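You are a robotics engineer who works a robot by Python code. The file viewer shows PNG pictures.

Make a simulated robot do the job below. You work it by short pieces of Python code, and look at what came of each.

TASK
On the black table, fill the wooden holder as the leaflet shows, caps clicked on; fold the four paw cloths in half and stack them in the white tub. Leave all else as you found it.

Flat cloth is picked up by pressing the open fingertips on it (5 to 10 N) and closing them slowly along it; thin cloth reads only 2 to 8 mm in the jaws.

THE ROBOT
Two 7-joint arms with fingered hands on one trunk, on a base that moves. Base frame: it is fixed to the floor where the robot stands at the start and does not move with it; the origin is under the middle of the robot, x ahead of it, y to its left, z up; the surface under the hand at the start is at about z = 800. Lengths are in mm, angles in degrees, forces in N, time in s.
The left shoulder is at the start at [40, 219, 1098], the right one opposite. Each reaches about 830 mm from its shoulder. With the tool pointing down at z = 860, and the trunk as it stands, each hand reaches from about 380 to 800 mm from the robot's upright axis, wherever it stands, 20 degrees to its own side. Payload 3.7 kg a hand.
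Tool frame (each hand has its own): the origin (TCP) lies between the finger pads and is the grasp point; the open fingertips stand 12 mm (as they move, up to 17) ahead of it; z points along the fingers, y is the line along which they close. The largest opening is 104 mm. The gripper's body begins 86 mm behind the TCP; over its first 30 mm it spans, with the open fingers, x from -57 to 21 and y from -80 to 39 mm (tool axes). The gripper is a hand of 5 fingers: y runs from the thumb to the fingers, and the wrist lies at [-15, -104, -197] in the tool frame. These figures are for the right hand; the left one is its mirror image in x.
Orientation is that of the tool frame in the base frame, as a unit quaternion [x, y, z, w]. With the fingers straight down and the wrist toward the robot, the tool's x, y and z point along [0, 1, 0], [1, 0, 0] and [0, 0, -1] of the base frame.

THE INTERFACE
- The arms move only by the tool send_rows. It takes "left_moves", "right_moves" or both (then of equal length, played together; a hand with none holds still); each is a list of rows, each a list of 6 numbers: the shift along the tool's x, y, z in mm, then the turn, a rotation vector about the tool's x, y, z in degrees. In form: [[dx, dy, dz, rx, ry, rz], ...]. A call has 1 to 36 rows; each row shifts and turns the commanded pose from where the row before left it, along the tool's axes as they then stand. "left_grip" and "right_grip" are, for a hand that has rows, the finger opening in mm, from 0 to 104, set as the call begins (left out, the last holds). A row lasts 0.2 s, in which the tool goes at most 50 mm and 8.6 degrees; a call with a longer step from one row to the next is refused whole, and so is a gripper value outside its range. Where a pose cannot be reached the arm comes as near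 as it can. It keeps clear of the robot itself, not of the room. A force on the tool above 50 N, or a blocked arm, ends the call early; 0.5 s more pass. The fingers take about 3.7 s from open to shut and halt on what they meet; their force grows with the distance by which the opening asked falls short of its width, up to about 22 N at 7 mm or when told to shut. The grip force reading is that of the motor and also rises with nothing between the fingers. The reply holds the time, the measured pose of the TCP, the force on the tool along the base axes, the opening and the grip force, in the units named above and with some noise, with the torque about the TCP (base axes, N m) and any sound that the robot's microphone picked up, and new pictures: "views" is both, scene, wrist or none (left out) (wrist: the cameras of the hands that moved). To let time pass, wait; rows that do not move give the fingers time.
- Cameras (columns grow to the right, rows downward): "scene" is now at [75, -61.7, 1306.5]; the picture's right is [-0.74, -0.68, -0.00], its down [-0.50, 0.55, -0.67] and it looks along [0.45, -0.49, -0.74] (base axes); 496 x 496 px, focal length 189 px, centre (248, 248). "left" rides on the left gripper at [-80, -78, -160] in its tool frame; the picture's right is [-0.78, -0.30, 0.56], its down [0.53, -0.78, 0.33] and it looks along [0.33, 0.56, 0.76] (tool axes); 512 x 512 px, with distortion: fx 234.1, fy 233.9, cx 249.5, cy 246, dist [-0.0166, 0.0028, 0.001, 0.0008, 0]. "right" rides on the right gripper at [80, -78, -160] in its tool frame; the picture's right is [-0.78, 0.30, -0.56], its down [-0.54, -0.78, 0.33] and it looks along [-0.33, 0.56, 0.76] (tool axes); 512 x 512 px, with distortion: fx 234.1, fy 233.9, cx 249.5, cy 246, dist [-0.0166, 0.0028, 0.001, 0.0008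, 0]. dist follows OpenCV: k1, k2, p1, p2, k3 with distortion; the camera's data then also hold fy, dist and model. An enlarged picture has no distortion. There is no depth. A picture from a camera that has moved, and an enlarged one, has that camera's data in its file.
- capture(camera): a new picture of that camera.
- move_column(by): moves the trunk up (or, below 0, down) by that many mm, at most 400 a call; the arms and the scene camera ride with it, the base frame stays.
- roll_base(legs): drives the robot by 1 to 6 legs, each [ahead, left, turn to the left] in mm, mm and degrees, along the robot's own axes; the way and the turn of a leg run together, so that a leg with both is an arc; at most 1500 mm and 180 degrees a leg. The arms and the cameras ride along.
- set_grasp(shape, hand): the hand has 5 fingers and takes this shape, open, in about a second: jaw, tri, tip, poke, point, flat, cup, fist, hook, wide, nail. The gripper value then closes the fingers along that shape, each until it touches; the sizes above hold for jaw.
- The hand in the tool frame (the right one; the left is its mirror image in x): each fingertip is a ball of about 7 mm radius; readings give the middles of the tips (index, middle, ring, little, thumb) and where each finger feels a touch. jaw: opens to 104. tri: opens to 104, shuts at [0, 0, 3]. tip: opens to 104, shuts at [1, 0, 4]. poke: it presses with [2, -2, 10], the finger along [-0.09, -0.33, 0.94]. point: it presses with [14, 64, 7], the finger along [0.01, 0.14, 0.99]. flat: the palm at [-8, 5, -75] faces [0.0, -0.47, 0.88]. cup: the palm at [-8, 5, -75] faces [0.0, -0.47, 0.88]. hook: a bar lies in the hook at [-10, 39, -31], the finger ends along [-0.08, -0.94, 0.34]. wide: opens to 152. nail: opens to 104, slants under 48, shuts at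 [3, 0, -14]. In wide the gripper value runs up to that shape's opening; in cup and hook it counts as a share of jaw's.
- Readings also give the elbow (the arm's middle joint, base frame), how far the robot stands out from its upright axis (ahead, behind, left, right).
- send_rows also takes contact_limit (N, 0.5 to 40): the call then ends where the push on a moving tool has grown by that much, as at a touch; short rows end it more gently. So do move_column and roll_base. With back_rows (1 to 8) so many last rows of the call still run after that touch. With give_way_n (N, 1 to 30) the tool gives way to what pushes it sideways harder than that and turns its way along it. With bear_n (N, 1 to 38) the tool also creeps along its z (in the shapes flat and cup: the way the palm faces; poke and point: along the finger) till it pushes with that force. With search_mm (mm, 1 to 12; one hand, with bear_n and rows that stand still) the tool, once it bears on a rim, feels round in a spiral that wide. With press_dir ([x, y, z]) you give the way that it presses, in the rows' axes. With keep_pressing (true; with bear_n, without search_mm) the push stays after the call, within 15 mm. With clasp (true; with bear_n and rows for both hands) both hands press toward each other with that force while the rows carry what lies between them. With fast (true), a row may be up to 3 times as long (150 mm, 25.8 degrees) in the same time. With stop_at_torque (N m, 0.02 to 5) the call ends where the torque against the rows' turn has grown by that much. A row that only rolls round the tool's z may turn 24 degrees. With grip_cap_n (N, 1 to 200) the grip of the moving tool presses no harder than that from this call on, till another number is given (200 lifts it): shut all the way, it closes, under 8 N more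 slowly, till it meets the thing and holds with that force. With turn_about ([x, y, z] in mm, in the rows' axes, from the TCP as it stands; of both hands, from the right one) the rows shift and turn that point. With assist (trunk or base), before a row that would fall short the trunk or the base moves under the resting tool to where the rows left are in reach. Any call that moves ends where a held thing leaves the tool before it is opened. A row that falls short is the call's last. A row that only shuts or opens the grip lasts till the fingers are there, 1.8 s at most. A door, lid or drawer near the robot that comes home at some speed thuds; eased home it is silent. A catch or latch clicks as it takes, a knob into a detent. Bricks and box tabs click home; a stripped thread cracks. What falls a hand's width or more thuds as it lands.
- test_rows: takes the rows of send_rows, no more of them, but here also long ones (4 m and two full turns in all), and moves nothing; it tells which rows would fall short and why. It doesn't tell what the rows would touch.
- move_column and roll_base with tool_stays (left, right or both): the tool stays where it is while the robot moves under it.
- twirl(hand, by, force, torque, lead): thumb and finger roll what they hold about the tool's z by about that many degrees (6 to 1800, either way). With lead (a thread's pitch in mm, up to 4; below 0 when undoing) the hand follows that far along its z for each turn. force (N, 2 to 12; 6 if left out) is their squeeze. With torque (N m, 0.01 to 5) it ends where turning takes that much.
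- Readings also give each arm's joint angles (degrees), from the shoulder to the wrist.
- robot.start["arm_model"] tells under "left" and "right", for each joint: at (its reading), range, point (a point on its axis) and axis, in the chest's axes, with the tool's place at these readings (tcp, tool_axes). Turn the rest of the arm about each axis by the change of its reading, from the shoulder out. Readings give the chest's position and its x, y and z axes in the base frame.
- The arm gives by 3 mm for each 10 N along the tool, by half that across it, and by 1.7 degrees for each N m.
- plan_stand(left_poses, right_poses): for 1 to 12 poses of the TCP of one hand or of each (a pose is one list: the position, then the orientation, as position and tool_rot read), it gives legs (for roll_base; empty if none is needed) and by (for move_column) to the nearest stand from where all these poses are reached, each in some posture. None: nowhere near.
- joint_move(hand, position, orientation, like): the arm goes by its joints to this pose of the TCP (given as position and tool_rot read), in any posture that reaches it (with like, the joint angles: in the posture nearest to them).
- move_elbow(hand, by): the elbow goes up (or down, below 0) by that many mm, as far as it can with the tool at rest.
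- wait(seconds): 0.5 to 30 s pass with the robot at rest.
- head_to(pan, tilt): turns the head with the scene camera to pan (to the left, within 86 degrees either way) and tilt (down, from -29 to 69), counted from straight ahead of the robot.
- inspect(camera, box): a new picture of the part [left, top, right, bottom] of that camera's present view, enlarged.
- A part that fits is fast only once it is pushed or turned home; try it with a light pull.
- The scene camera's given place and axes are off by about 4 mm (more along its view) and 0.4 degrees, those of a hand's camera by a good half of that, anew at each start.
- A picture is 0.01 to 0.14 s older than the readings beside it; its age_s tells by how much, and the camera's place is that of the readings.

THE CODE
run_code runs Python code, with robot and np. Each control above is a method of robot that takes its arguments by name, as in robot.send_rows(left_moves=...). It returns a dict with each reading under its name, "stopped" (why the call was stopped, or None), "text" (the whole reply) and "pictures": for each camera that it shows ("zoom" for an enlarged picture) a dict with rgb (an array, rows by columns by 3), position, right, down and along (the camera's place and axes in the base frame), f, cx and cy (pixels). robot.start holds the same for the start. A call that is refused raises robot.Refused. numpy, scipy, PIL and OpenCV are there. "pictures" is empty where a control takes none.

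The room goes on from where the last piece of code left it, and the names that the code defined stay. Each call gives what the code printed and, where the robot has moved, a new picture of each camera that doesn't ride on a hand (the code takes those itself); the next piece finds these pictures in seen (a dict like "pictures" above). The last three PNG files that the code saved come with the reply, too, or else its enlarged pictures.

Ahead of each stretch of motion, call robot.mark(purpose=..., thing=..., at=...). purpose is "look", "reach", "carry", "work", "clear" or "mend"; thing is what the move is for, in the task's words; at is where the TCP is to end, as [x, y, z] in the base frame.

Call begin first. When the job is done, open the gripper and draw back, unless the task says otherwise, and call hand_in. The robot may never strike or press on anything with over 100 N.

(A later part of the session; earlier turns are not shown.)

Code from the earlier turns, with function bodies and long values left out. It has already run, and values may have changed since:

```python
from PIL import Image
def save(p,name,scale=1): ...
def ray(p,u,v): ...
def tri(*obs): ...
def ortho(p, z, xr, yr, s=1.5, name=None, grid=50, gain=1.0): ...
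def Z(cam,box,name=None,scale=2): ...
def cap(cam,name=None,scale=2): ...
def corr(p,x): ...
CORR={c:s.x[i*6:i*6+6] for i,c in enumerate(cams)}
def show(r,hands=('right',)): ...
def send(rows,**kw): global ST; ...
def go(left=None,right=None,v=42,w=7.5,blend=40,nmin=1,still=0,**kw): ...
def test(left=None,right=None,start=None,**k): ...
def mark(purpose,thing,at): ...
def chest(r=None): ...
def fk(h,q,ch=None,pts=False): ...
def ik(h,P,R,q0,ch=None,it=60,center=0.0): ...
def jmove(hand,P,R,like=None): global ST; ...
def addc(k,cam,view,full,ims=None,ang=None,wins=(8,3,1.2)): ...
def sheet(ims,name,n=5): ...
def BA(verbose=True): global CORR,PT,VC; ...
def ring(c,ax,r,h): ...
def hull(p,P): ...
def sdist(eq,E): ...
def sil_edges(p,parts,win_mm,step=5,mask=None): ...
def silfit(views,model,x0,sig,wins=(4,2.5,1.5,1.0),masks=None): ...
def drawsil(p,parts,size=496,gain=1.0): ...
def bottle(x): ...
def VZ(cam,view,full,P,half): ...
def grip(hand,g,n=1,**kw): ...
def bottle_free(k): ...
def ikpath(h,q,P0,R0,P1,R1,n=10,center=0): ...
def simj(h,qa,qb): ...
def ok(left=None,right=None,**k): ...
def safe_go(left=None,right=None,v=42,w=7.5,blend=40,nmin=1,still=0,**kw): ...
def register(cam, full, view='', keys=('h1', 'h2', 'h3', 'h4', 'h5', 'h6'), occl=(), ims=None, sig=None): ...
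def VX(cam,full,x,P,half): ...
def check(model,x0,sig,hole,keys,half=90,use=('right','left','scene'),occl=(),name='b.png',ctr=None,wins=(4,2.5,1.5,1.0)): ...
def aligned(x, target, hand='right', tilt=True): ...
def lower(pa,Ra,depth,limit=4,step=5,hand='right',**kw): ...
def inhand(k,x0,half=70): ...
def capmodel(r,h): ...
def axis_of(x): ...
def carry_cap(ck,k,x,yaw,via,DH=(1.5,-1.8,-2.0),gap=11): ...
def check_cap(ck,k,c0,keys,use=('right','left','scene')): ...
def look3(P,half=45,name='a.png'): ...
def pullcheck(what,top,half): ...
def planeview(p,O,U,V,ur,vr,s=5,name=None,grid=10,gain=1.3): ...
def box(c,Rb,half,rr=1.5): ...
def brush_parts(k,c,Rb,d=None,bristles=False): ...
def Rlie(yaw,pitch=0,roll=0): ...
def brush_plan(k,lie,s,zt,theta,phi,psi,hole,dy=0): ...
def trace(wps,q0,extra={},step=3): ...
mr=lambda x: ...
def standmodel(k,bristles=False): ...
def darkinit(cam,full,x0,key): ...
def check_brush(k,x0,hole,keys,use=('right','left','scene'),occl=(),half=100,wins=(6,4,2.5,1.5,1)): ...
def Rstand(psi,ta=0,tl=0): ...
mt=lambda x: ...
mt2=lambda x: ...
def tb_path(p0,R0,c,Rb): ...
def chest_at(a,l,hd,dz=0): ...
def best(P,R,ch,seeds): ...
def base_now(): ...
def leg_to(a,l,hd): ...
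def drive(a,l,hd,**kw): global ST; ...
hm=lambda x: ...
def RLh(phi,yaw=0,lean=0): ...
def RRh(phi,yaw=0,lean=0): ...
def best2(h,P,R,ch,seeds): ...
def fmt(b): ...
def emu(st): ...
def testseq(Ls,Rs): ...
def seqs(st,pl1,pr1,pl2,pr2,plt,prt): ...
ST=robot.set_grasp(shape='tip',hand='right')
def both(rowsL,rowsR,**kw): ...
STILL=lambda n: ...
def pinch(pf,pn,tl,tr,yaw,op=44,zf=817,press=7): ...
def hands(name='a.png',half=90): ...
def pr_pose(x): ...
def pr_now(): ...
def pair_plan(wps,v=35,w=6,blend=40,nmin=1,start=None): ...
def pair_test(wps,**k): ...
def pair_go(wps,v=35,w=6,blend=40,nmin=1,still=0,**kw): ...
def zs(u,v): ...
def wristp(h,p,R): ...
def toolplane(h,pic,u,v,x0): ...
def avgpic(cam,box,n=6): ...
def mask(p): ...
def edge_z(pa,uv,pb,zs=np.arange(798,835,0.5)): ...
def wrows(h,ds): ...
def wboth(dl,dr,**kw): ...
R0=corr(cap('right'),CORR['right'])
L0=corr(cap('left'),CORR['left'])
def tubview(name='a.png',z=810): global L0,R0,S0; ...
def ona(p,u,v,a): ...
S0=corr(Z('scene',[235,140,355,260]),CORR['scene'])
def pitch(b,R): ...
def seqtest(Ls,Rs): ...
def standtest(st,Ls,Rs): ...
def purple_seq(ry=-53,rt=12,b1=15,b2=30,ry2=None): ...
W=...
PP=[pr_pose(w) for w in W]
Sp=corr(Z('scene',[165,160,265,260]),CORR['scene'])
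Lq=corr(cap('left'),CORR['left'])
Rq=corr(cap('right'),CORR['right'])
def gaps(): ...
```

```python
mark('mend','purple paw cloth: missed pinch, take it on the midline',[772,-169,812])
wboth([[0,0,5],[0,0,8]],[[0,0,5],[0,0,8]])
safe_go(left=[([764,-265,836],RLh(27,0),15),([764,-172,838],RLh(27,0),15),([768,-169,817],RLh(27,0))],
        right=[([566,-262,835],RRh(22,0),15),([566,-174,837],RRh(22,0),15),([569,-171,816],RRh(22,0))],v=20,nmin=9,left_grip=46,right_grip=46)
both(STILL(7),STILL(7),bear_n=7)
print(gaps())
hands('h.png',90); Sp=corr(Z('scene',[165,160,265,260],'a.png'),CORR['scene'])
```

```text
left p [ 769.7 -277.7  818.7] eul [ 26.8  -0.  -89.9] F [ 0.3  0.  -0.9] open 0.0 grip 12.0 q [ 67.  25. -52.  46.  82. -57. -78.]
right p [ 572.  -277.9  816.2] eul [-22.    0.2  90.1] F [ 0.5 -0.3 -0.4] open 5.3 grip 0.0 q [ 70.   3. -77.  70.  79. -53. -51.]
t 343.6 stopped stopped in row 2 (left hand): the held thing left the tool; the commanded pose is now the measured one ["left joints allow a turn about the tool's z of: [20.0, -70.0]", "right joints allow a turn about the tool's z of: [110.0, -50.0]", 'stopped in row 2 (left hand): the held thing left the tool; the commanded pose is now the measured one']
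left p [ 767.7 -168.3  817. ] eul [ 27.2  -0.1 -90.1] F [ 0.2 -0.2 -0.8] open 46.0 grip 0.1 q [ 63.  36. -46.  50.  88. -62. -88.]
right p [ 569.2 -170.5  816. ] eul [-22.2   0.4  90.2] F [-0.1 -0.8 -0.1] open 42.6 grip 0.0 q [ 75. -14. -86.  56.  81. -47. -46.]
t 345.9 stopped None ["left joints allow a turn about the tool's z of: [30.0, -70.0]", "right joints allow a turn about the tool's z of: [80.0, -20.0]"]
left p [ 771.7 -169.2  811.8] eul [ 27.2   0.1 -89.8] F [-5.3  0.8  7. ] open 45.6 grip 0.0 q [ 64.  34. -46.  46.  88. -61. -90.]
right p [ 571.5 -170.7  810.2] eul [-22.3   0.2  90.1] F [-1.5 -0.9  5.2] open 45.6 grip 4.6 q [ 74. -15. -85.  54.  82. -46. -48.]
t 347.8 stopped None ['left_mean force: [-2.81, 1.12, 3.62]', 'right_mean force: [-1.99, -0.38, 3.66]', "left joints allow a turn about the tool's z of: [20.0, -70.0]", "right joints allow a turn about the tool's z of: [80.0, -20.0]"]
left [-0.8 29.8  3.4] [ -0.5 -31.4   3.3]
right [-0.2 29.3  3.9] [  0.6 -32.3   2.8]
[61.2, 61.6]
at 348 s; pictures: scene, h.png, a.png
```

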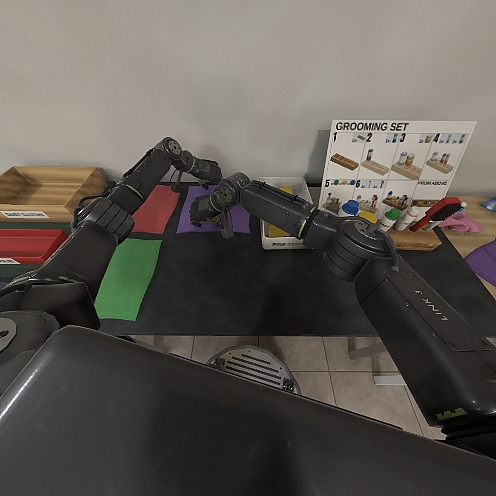

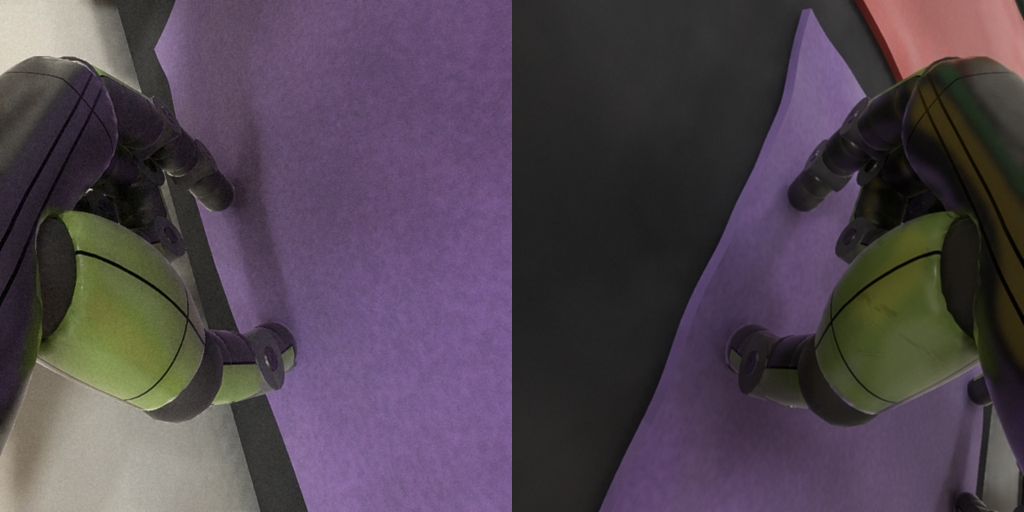

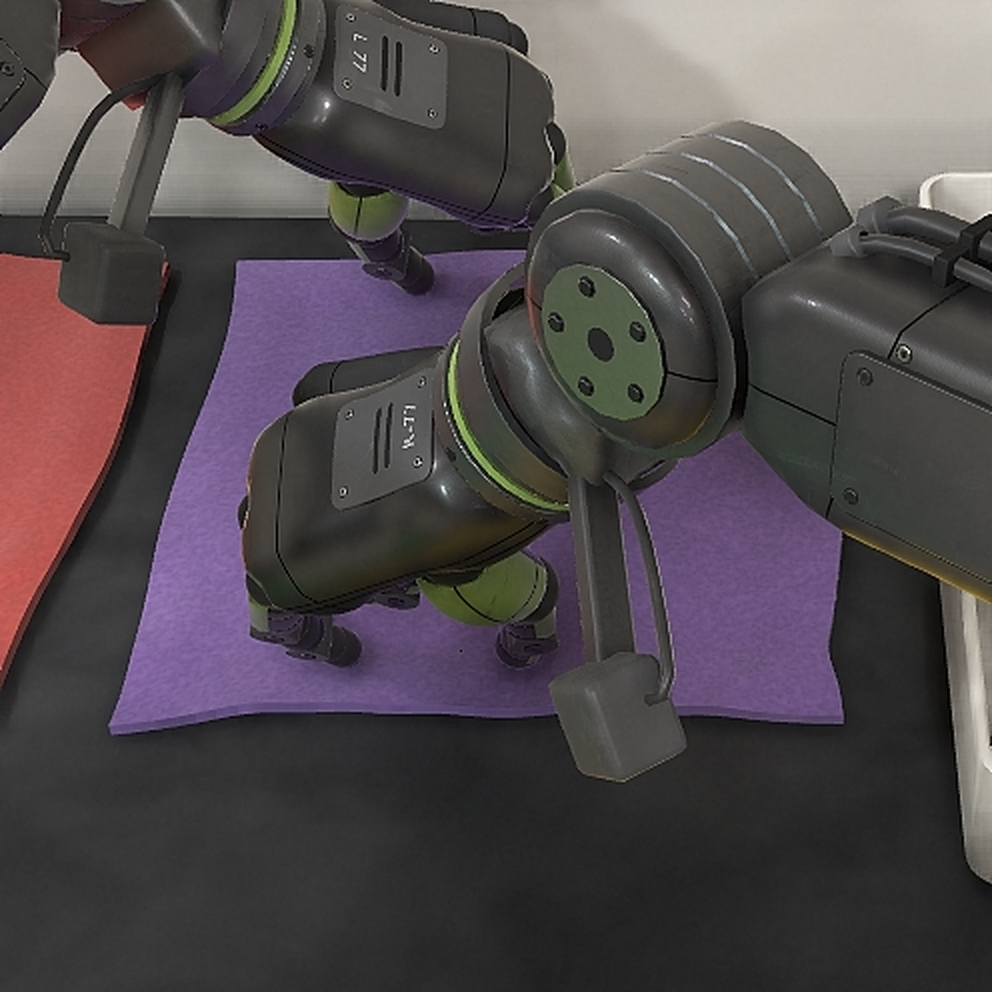

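```python
mark('work','purple paw cloth (fold in half)',[772,-169,812])
both(STILL(9),STILL(9),left_grip=0,right_grip=0,bear_n=7,grip_cap_n=16)
print(gaps())
hands('h.png',110); Sp=corr(Z('scene',[165,160,265,260],'a.png'),CORR['scene']); Lq=corr(cap('left'),CORR['left']); Rq=corr(cap('right'),CORR['right'])
Image.fromarray(np.hstack([ortho(p,800,(520,830),(-330,-40),1.6,grid=25,gain=1.4) for p in (Lq,Sp,Rq)])).save('b.png')
```

```text
left p [ 772.6 -169.   811.2] eul [ 27.3  -0.1 -89.8] F [-4.2  0.5  6.7] open 0.0 grip 15.6 q [ 63.  34. -46.  46.  88. -61. -90.]
right p [ 572.5 -170.1  810.6] eul [-22.1  -0.2  90.1] F [0.1 0.1 7.4] open 12.9 grip 16.5 q [ 74. -15. -85.  53.  82. -46. -49.]
t 351.6 stopped None ['left_mean force: [-3.03, 1.83, 6.12]', 'right_mean force: [-0.14, 0.05, 7.53]', "left joints allow a turn about the tool's z of: [20.0, -70.0]", "right joints allow a turn about the tool's z of: [80.0, -20.0]"]
left [-3.  -3.1  2.3] [  1.1 -19.7   2.2]
right [0.9 8.3 1.8] [-0.8 -9.8  0.7]
[17.1, 18.2]
at 352 s; pictures: scene, h.png, a.png, b.png
```

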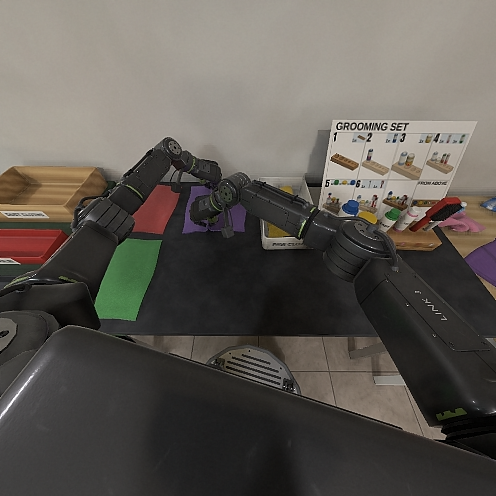

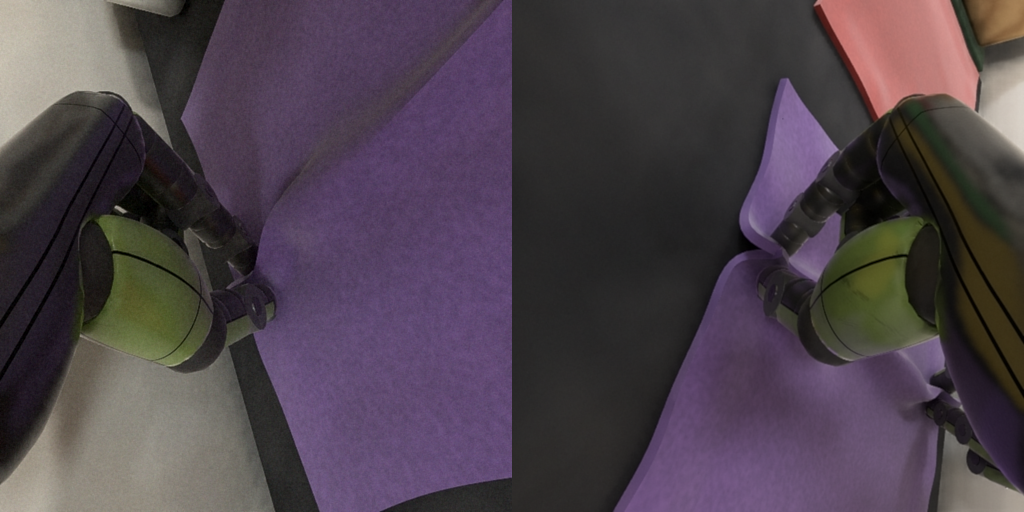

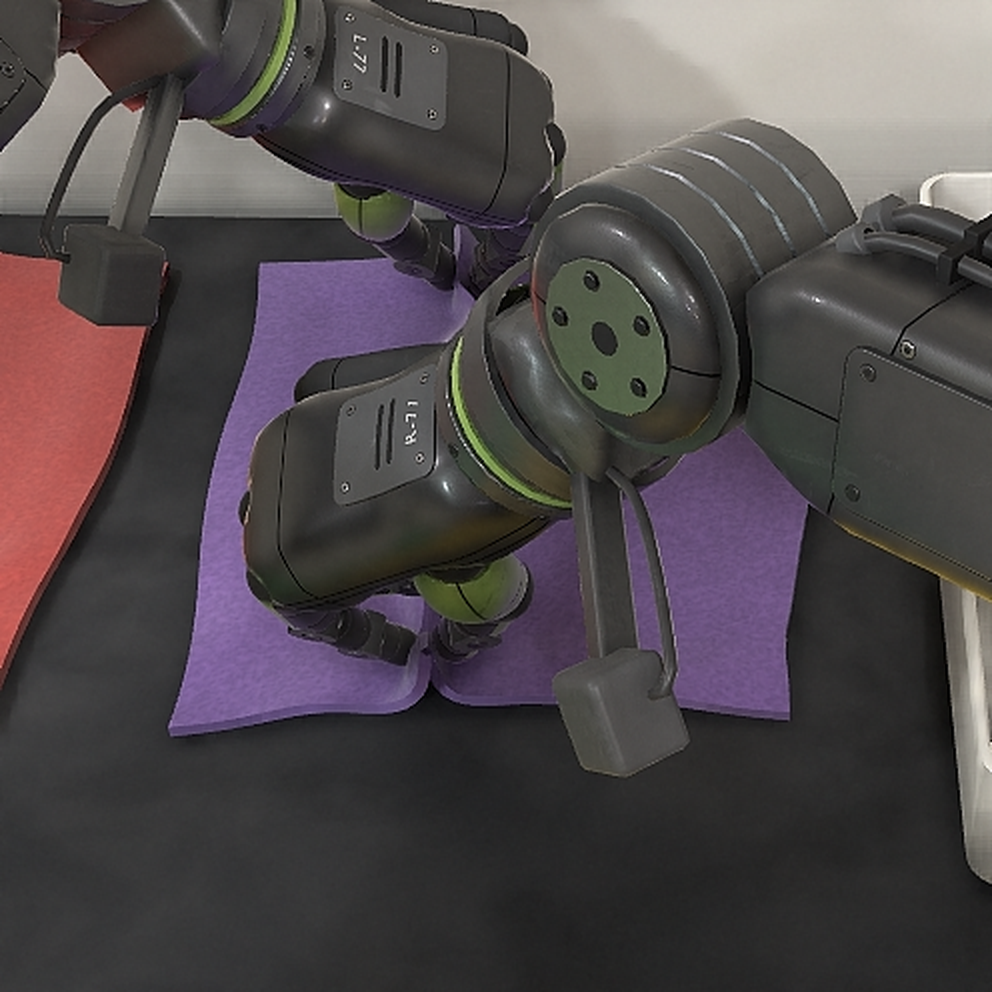

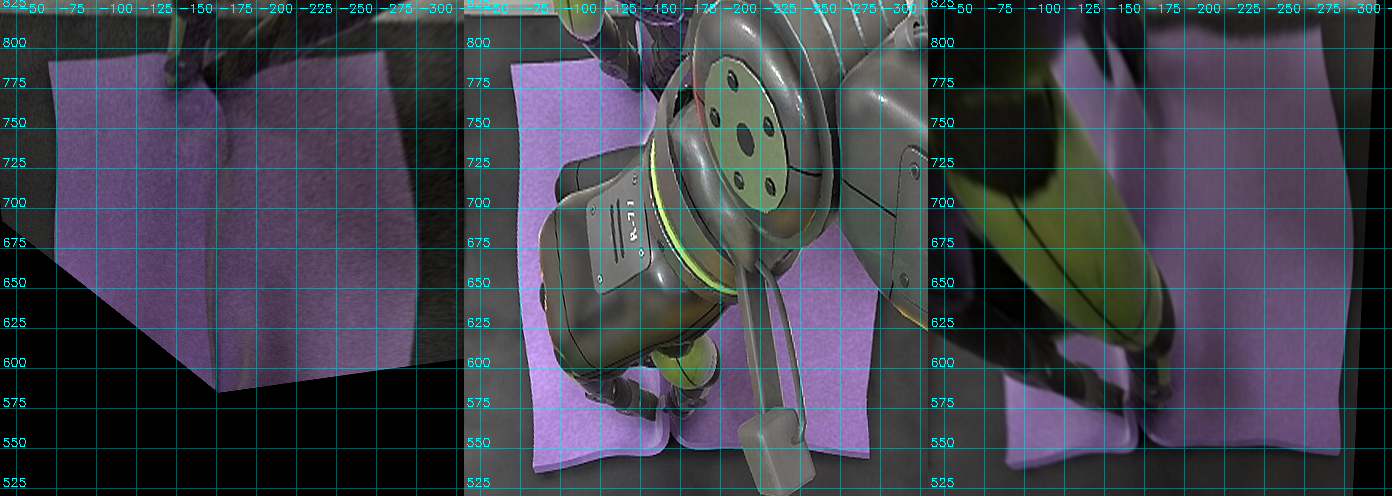

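```python
mark('carry','purple paw cloth, folded, to the white tub',[733,-368,1000])
pair_go([[672,-172,900,0.3,201,27,22,0,30],[665,-185,985,0.3,202,27,22,0,40],[633,-368,1003,0,202,27,22,0]],v=32)
print(gaps())
Sq=corr(Z('scene',[225,135,345,255],'a.png'),CORR['scene']); Rq=corr(cap('right','b.png'),CORR['right']); Lq=corr(cap('left','c.png'),CORR['left'])
```

```text
left p [ 735.3 -368.5  997.8] eul [ 26.9  -0.1 -90.2] F [-0.5 -0.1 -0.8] open 0.0 grip 16.3 q [ 83.  18. -52.  54.  74. -71. -56.]
right p [ 532.5 -368.9  999.2] eul [-21.7   0.5  90. ] F [ 0.9 -0.3 -0.2] open 12.5 grip 16.5 q [ 95.  21. -80.  88. 102. -61. -46.]
t 354.7 stopped None ["left joints allow a turn about the tool's z of: [20.0, -70.0]", "right joints allow a turn about the tool's z of: [200.0, -130.0]"]
left [-3.  -3.1  2.3] [  1.  -18.2   3.5]
right [2.4 8.1 2.3] [-0.8 -9.8  0.7]
[15.7, 18.3]
at 355 s; pictures: scene, a.png, b.png, c.png
```

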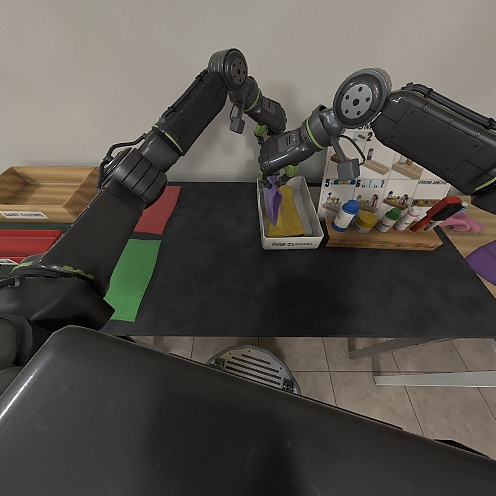

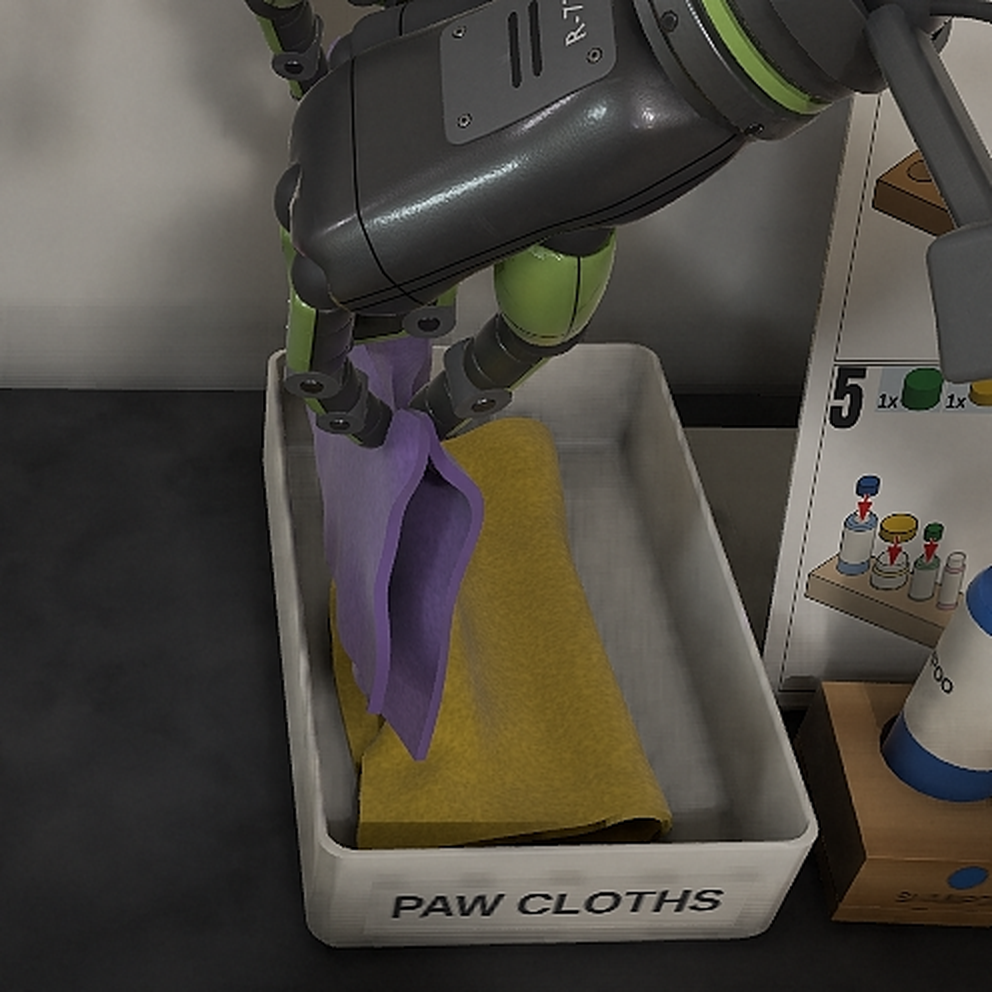

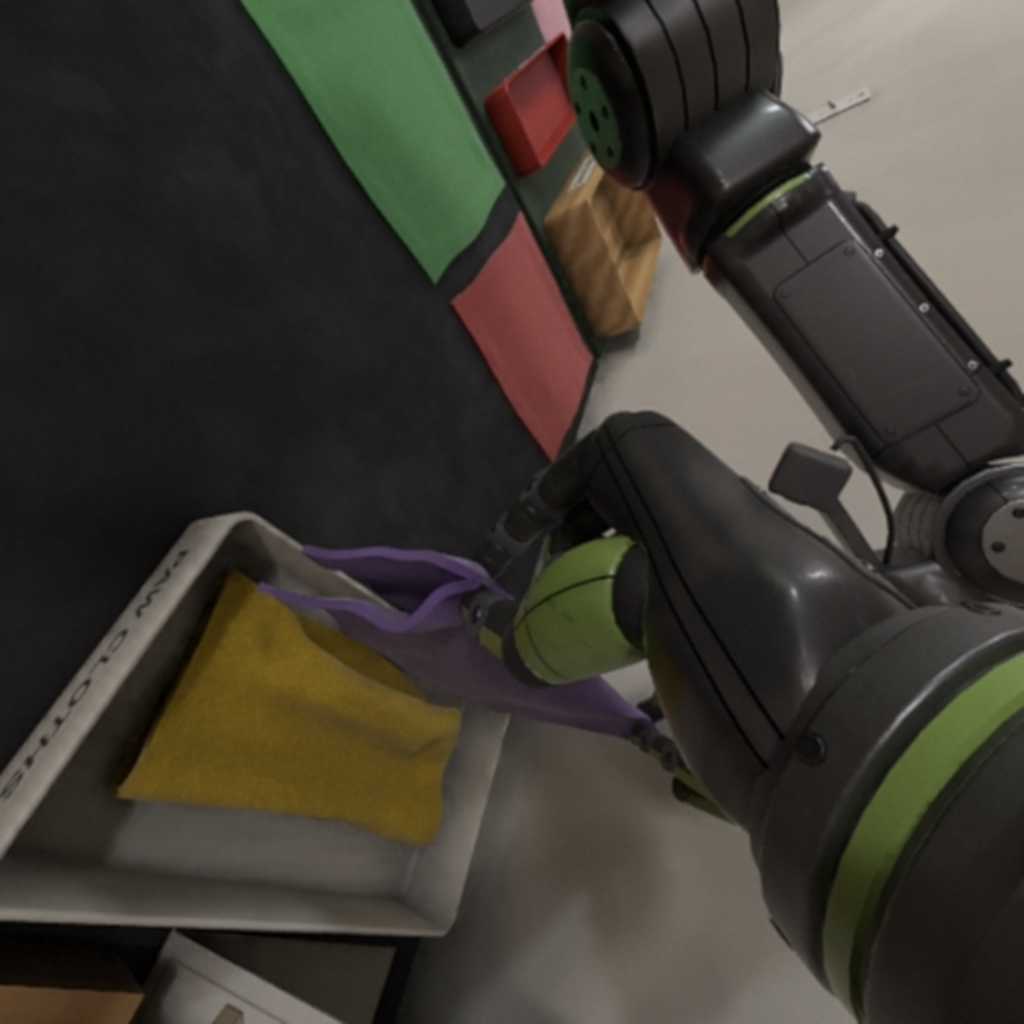

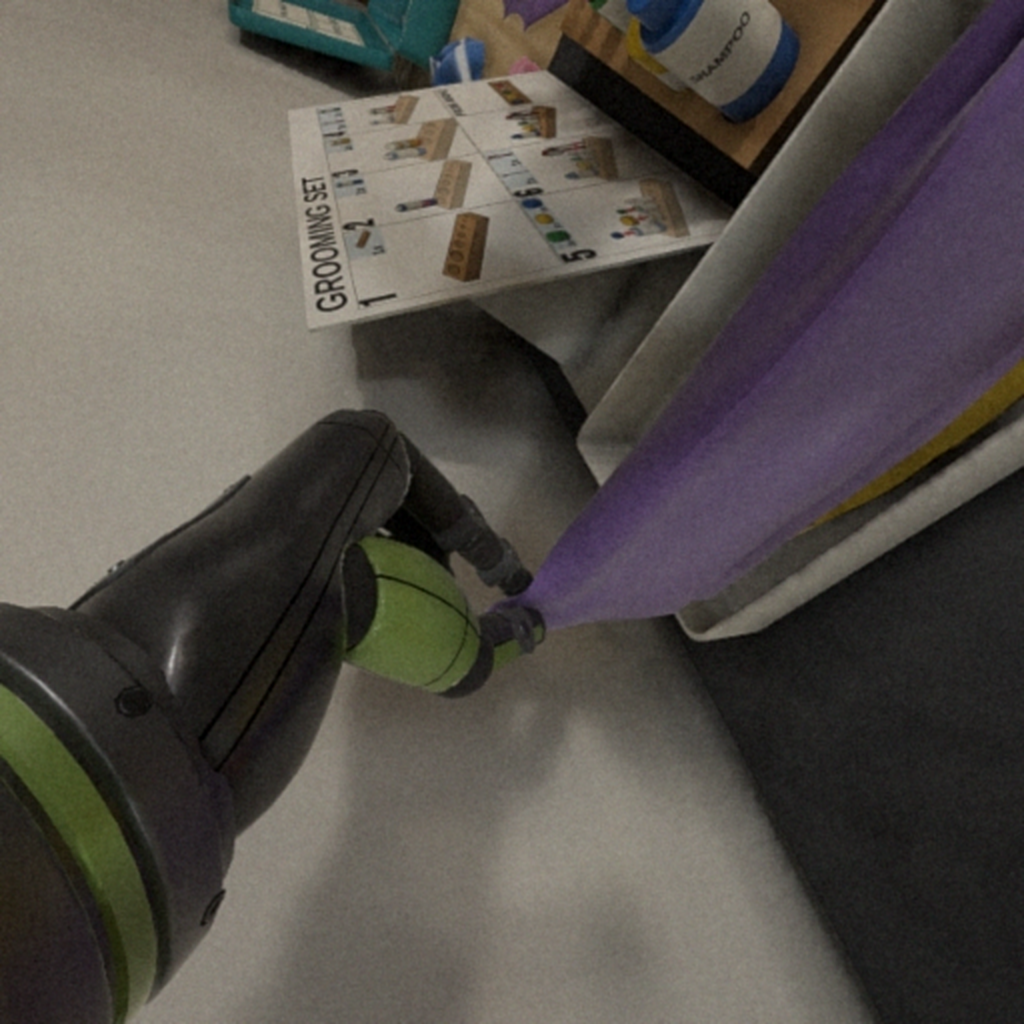

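```python
for nm,s,r in [('left near',(374,712),(305,550)),('right near',(421,758),(260,588)),('ridge end',(432,450),(490,585)),('yel near fold',(668,822),(118,795)),('yel far fold',(540,422),(425,843))]:
    print(nm,tri((Sq,s[0]/2,s[1]/2),(Rq,r[0]/2,r[1]/2)))
def onl(p,u,v,l):
    o,d=ray(p,u,v); return o+d*(l-o[1])/d[1]
for l in(-365,-372): print('right half far corner',onl(Rq,512/2,715/2,l),'mid',onl(Rq,400/2,668/2,l))
for l in(-350,-357): print('left half far corner',onl(Lq,680/2,612/2,l),'mid',onl(Lq,1020/2,362/2,l))
ortho(Rq,808,(460,800),(-550,-320),2.5,'b.png',grid=25,gain=1.4);
```

```text
left near (array([ 507.5, -369.1,  894.5]), [0.3, 0.3])
right near (array([ 511.6, -389.4,  865.8]), [0.2, 0.2])
ridge end (array([ 523.1, -376.4,  999.4]), [6.9, 6.9])
yel near fold (array([ 537.5, -499.6,  799.3]), [0.1, 0.1])
yel far fold (array([ 816. , -485.7,  783.3]), [0.8, 0.8])
right half far corner [ 804.2 -365.   844.4] mid [ 711.2 -365.   773.1]
right half far corner [ 769.2 -372.   868. ] mid [ 684.1 -372.   802.9]
left half far corner [ 744.9 -350.   891.7] mid [ 586.1 -350.   904.3]
left half far corner [ 762.9 -357.   867.1] mid [ 585.6 -357.   881. ]
at 355 s; pictures: b.png
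```

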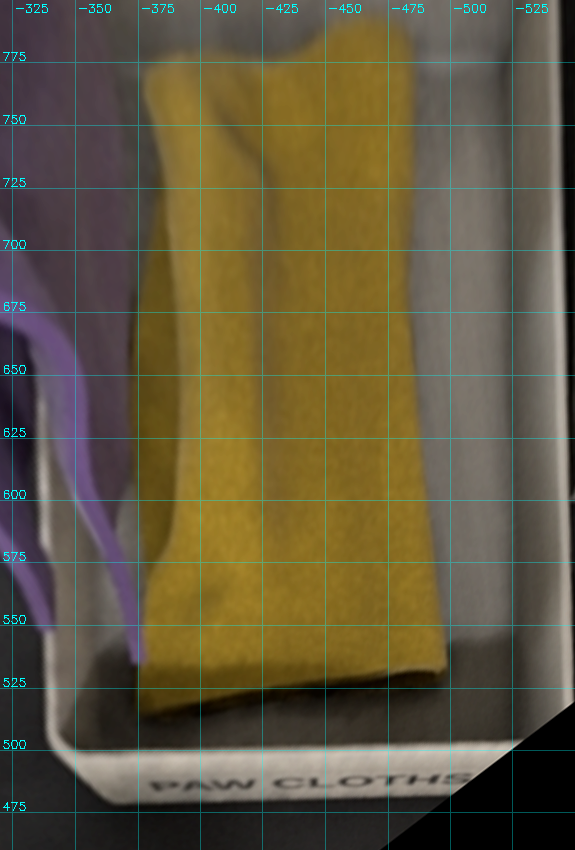

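```python
mark('carry','purple paw cloth, folded, onto the stack',[733,-477,851])
pair_go([[633,-372,965,0,202,27,22,0,10],[633,-374,942,0,202,27,22,0,8],[633,-394,917,0,202,27,22,0,8],[633,-406,906,0,202,27,22,0]],v=14)
tubview('b.png',z=810); save(S0,'a.png',2); Image.fromarray(np.hstack([L0['rgb'],R0['rgb']])).resize((1536,768),Image.LANCZOS).save('c.png')
```

```text
left p [ 733.5 -405.4  905.7] eul [ 26.9   0.5 -90.3] F [ 0.   0.  -0.5] open 0.0 grip 15.9 q [ 76.  15. -56.  52.  72. -61. -57.]
right p [ 532.  -405.7  905.6] eul [-22.3   0.1  90. ] F [ 0.3 -0.8 -0.3] open 12.5 grip 15.9 q [ 85.  27. -84.  92.  97. -53. -52.]
t 358.3 stopped None ["left joints allow a turn about the tool's z of: [20.0, -70.0]", "right joints allow a turn about the tool's z of: [190.0, -140.0]"]
at 358 s; pictures: scene, b.png, a.png, c.png
```

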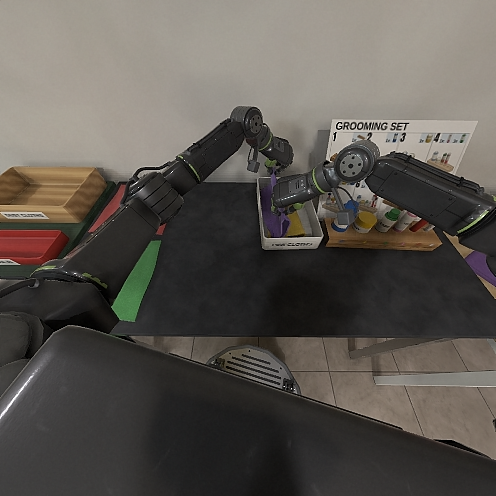

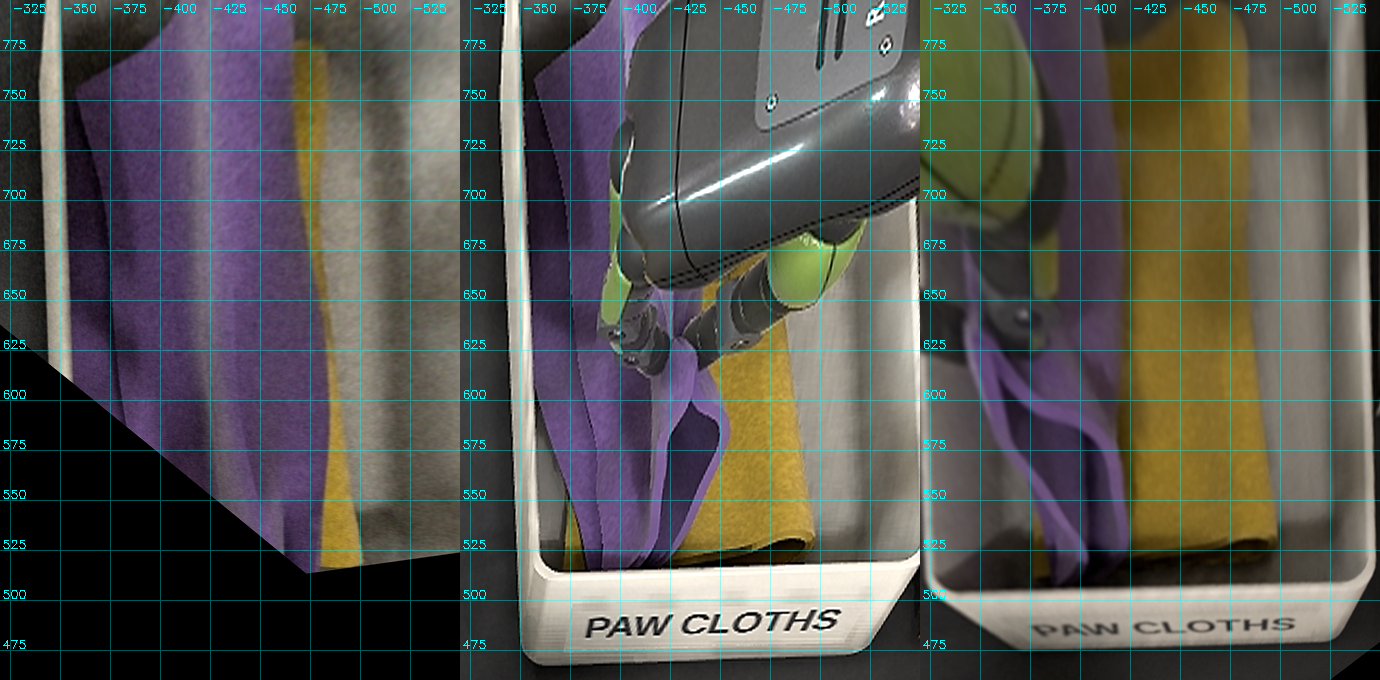

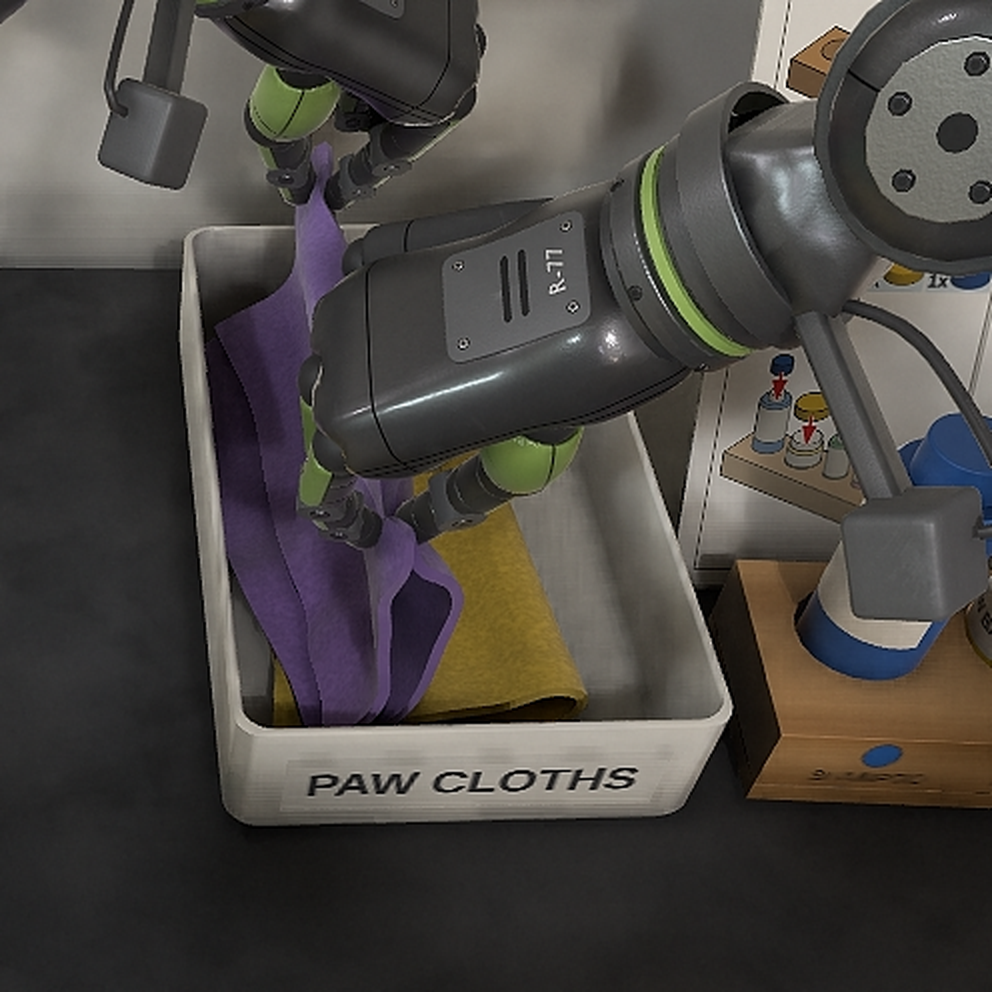

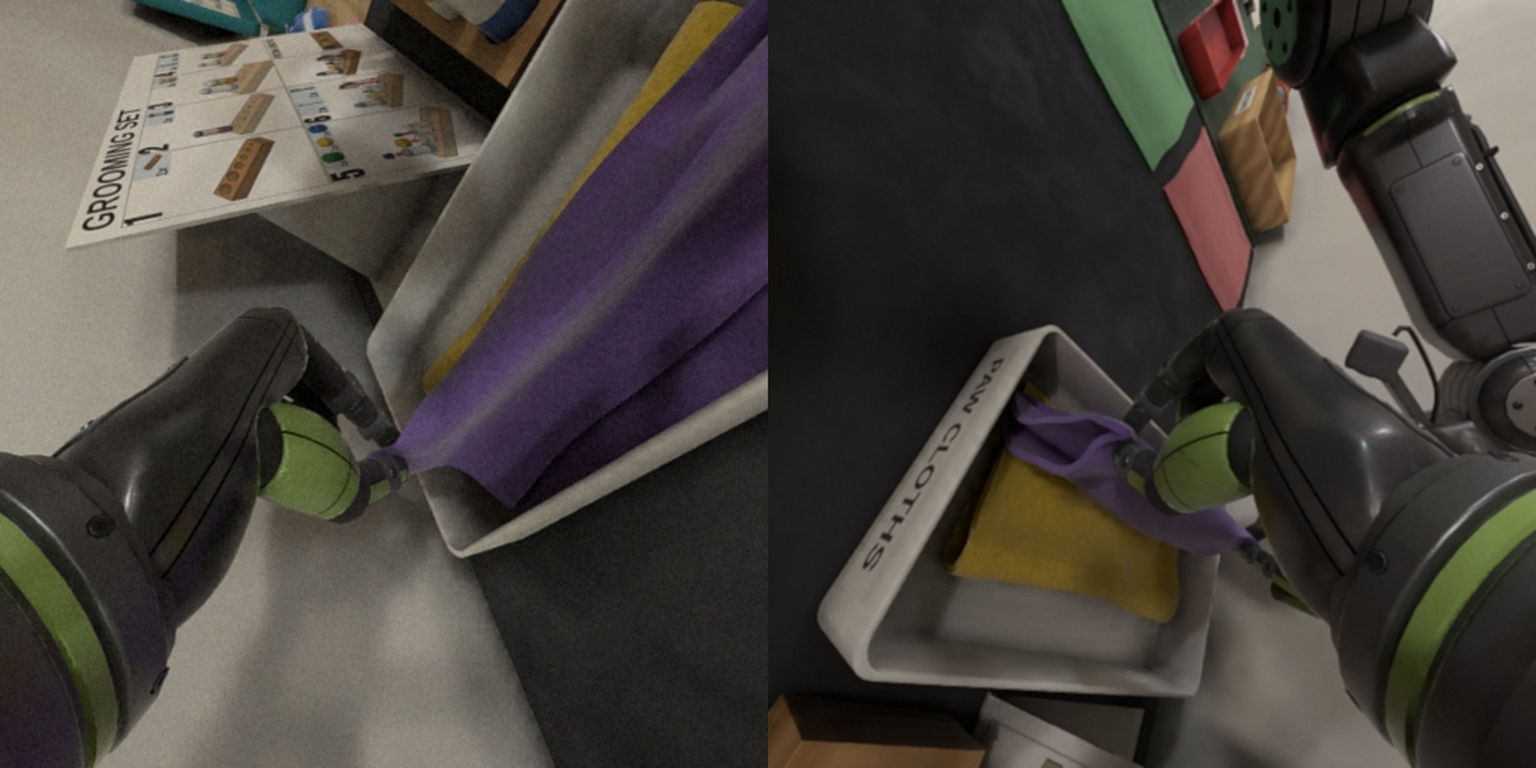

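```python
safe_go(left=[([733,-436,876],RLh(27,1),15),([733,-462,848],RLh(27,3))],right=[([532,-446,874],RRh(24,1),15),([532,-479,847],RRh(26,3))],v=13)
save(corr(Z('scene',[235,150,355,270]),CORR['scene']),'a.png',2)
mark('clear','purple paw cloth',[728,-440,910])
wboth([[0,0,0],[0,0,0],[0,0,1],[0,0,3]],[[0,0,0],[0,0,0],[0,0,1],[0,0,3]],left_grip=24,right_grip=28)
safe_go(left=[([733,-463,890],RLh(27,2),20),([735,-425,920],RLh(27,0))],right=[([532,-479,888],RRh(25,2),20),([533,-430,920],RRh(22,0))],v=20,left_grip=46,right_grip=46)
tubview('b.png',z=818); Image.fromarray(np.hstack([L0['rgb'],R0['rgb']])).resize((1536,768),Image.LANCZOS).save('c.png')
```

```text
left p [ 733.3 -462.8  848.4] eul [ 26.9  -0.1 -86.8] F [ 0.2 -0.2 -0.6] open 0.0 grip 16.5 q [ 74.   4. -58.  39.  67. -52. -56.]
right p [ 531.4 -478.2  847.2] eul [-26.   -0.6  92.8] F [ 0.4 -0.6 -0.1] open 12.2 grip 15.5 q [ 77.  36. -83.  91. 101. -50. -71.]
t 364.3 stopped None ["left joints allow a turn about the tool's z of: [10.0, -70.0]", "right joints allow a turn about the tool's z of: [180.0, -140.0]"]
left p [ 733.2 -462.6  852. ] eul [ 26.9  -0.1 -86.9] F [ 0.  -0.1 -0.6] open 27.0 grip 0.0 q [ 74.   4. -58.  39.  67. -52. -56.]
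right p [ 530.8 -478.4  851.3] eul [-26.   -0.4  92.7] F [ 0.1 -1.   0. ] open 29.6 grip 0.0 q [ 77.  37. -82.  91. 101. -50. -70.]
t 366.1 stopped None ["left joints allow a turn about the tool's z of: [10.0, -70.0]", "right joints allow a turn about the tool's z of: [180.0, -140.0]"]
left p [ 734.9 -424.5  920.6] eul [ 26.8   0.2 -89.5] F [ 0.3 -0.2 -1. ] open 45.6 grip 0.0 q [ 78.  11. -55.  48.  70. -62. -56.]
right p [ 533.6 -429.4  919.4] eul [-22.1   0.1  90.2] F [ 0.3 -0.8 -0.1] open 45.2 grip 0.0 q [ 86.  30. -83.  91. 101. -56. -56.]
t 368.1 stopped None ["left joints allow a turn about the tool's z of: [20.0, -70.0]", "right joints allow a turn about the tool's z of: [190.0, -140.0]"]
at 368 s; pictures: scene, a.png, b.png, c.png
```

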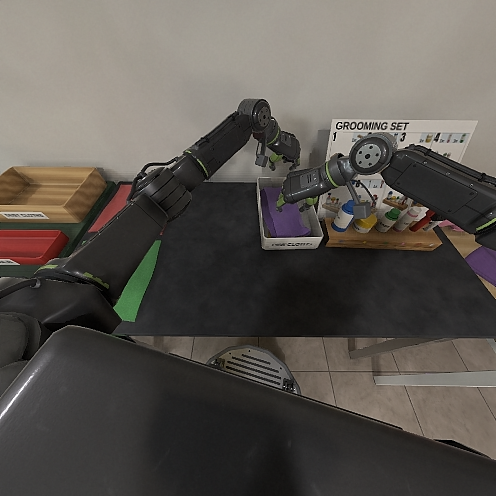

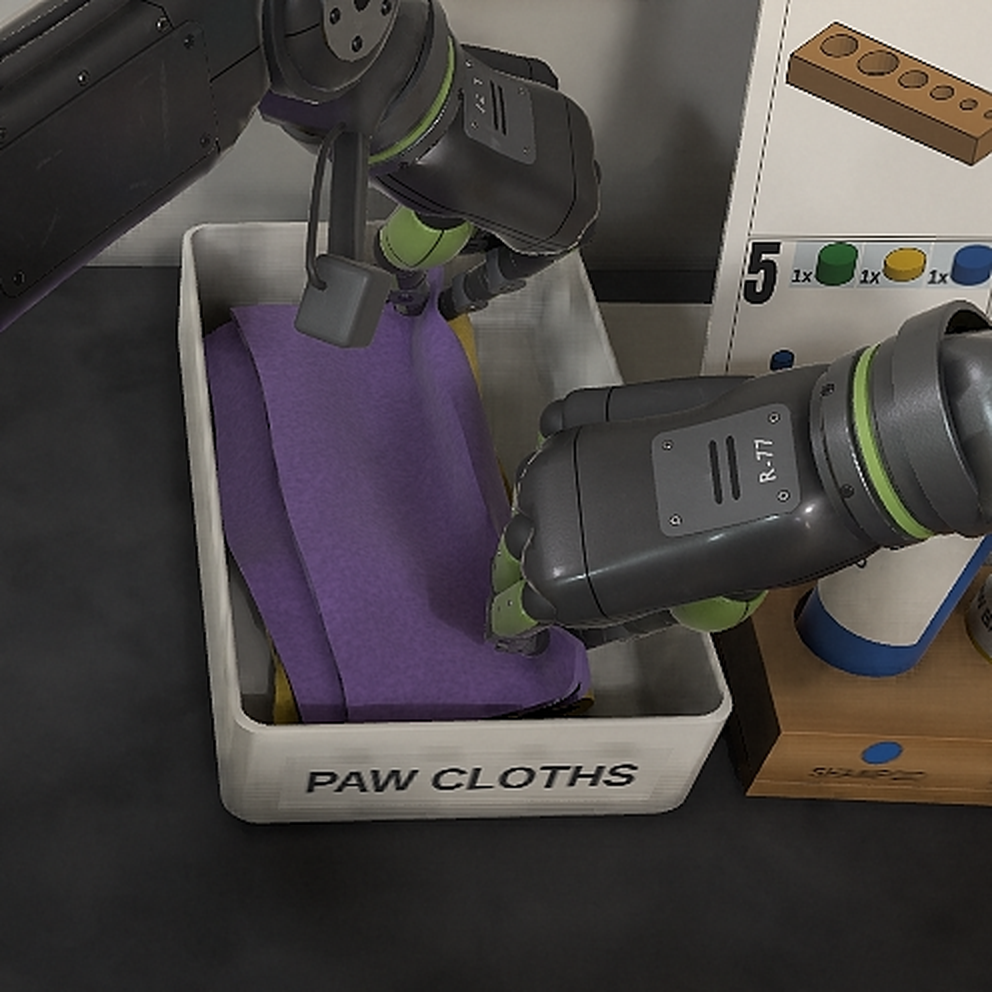

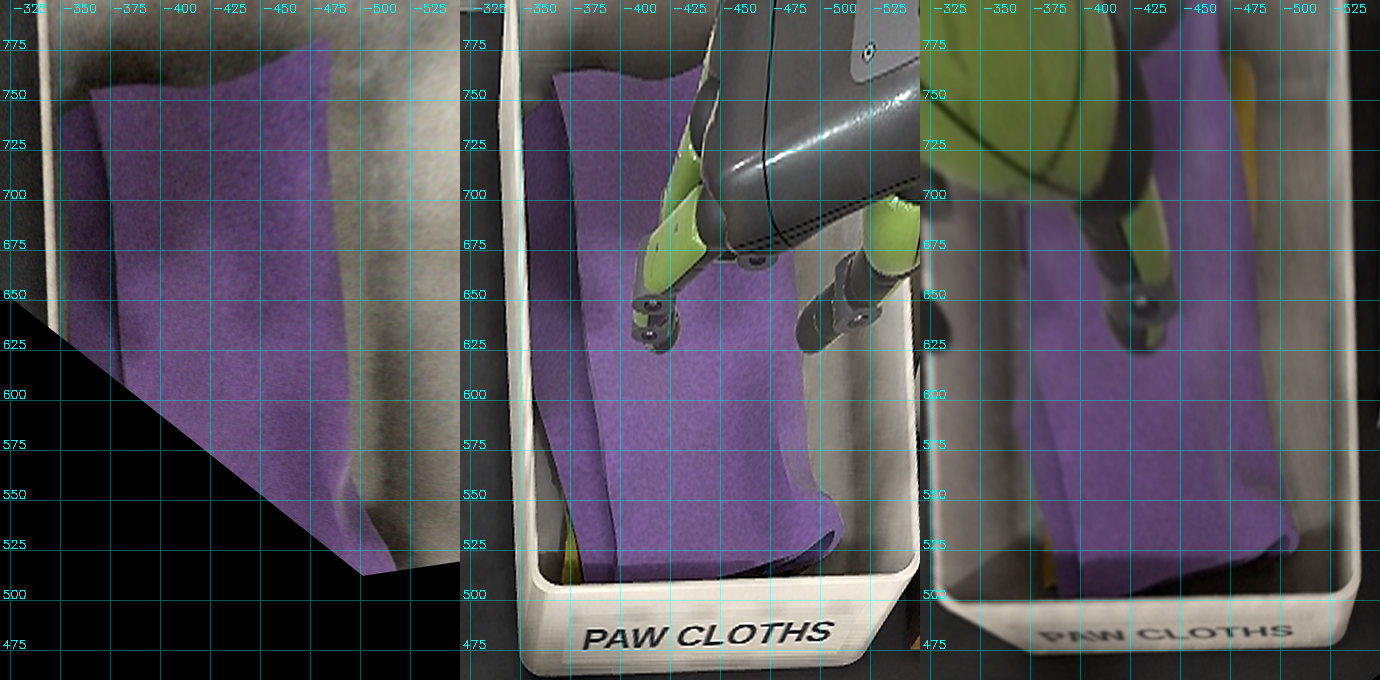

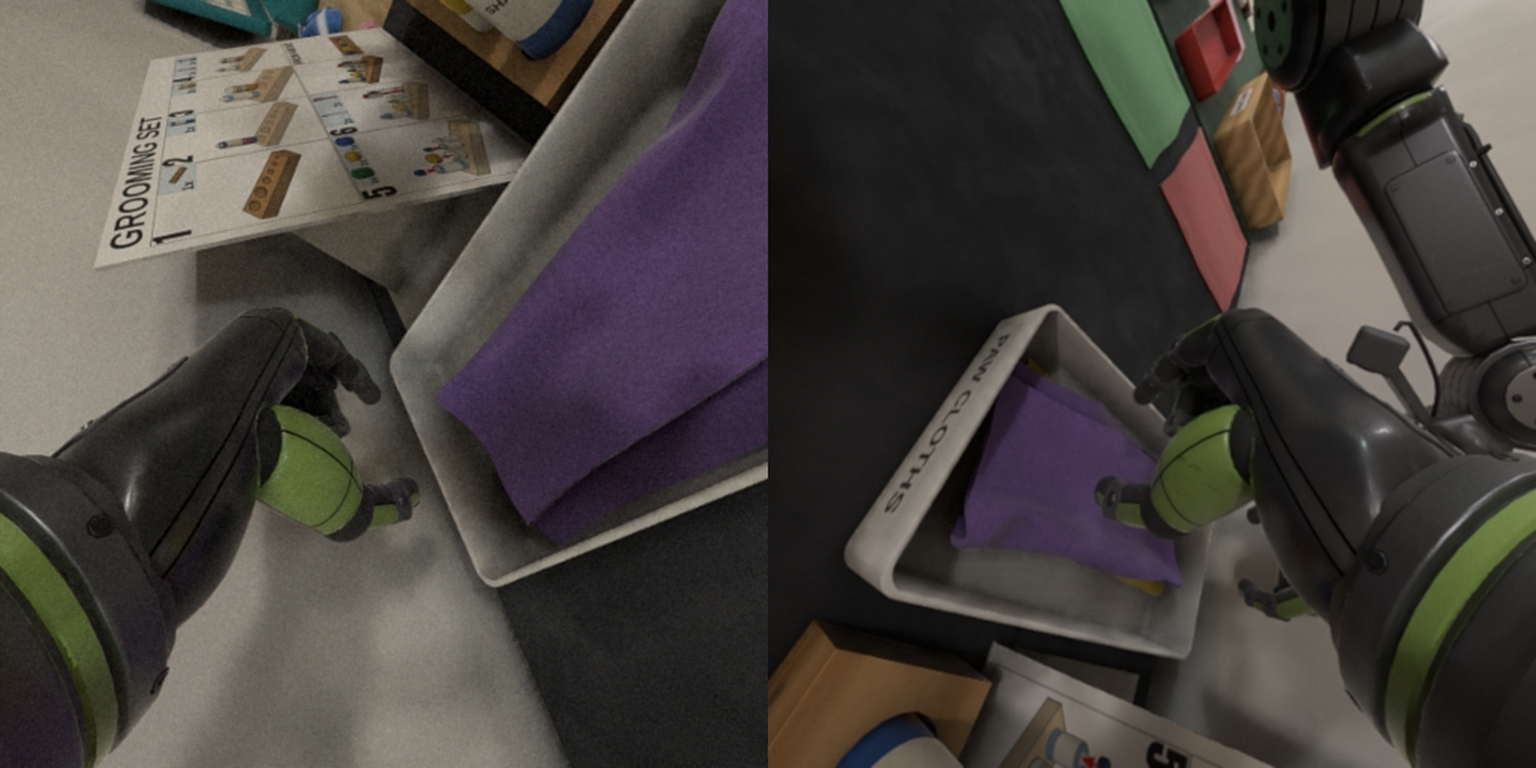

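```python
print('purple top far corner',tri((L0,529/1.5,523/1.5),(S0,232/2,308/2)))
Z('scene',[235,150,355,270],'a.png')
def seq_pick(far,near,tl,tr,st0=None):
    RL_,RR_=RLh(tl,0),RRh(tr,0); far=np.array(far,float); near=np.array(near,float)
    Ls=[([far[0],far[1]-120,900],RL_),([*far,850],RL_),([*far,808],RL_),([*far,900],RL_),([far[0],far[1]-20,1010],RL_)]
    Rs=[([near[0],near[1]-120,900],RR_),([*near,850],RR_),([*near,808],RR_),([*near,900],RR_),([near[0],near[1]-20,1010],RR_)]
    return Ls,Rs
for st in[(25,-20,-15),(-30,-20,-15),(-80,-20,-15),(-30,0,-15)]:
    for tl,tr in[(25,15),(25,20)]:
        print('green',st,tl,tr,[x[:170] for x in standtest(st,*seq_pick((492,108),(288,108),tl,tr))])
for st in[(25,-15,-15),(32,-10,-15),(25,0,-15),(32,-20,-13)]:
    print('red',st,[x[:170] for x in standtest(st,*seq_pick((782,106),(574,113),27,22))])
```

```text
purple top far corner (array([ 738.6, -363.4,  836.5]), [0.1, 0.1])
green (25, -20, -15) 25 15 ['every row is in reach']
green (25, -20, -15) 25 20 ['every row is in reach']
green (-30, -20, -15) 25 15 ['every row is in reach']
green (-30, -20, -15) 25 20 ['every row is in reach']
green (-80, -20, -15) 25 15 ['every row is in reach']
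green (-80, -20, -15) 25 20 ['every row is in reach']
green (-30, 0, -15) 25 15 ['every row is in reach']
green (-30, 0, -15) 25 20 ['every row is in reach']
red (25, -15, -15) ['every row is in reach']
red (32, -10, -15) ['every row is in reach']
red (25, 0, -15) ['every row is in reach']
red (32, -20, -13) ['every row is in reach']
at 368 s; pictures: scene, a.png
```

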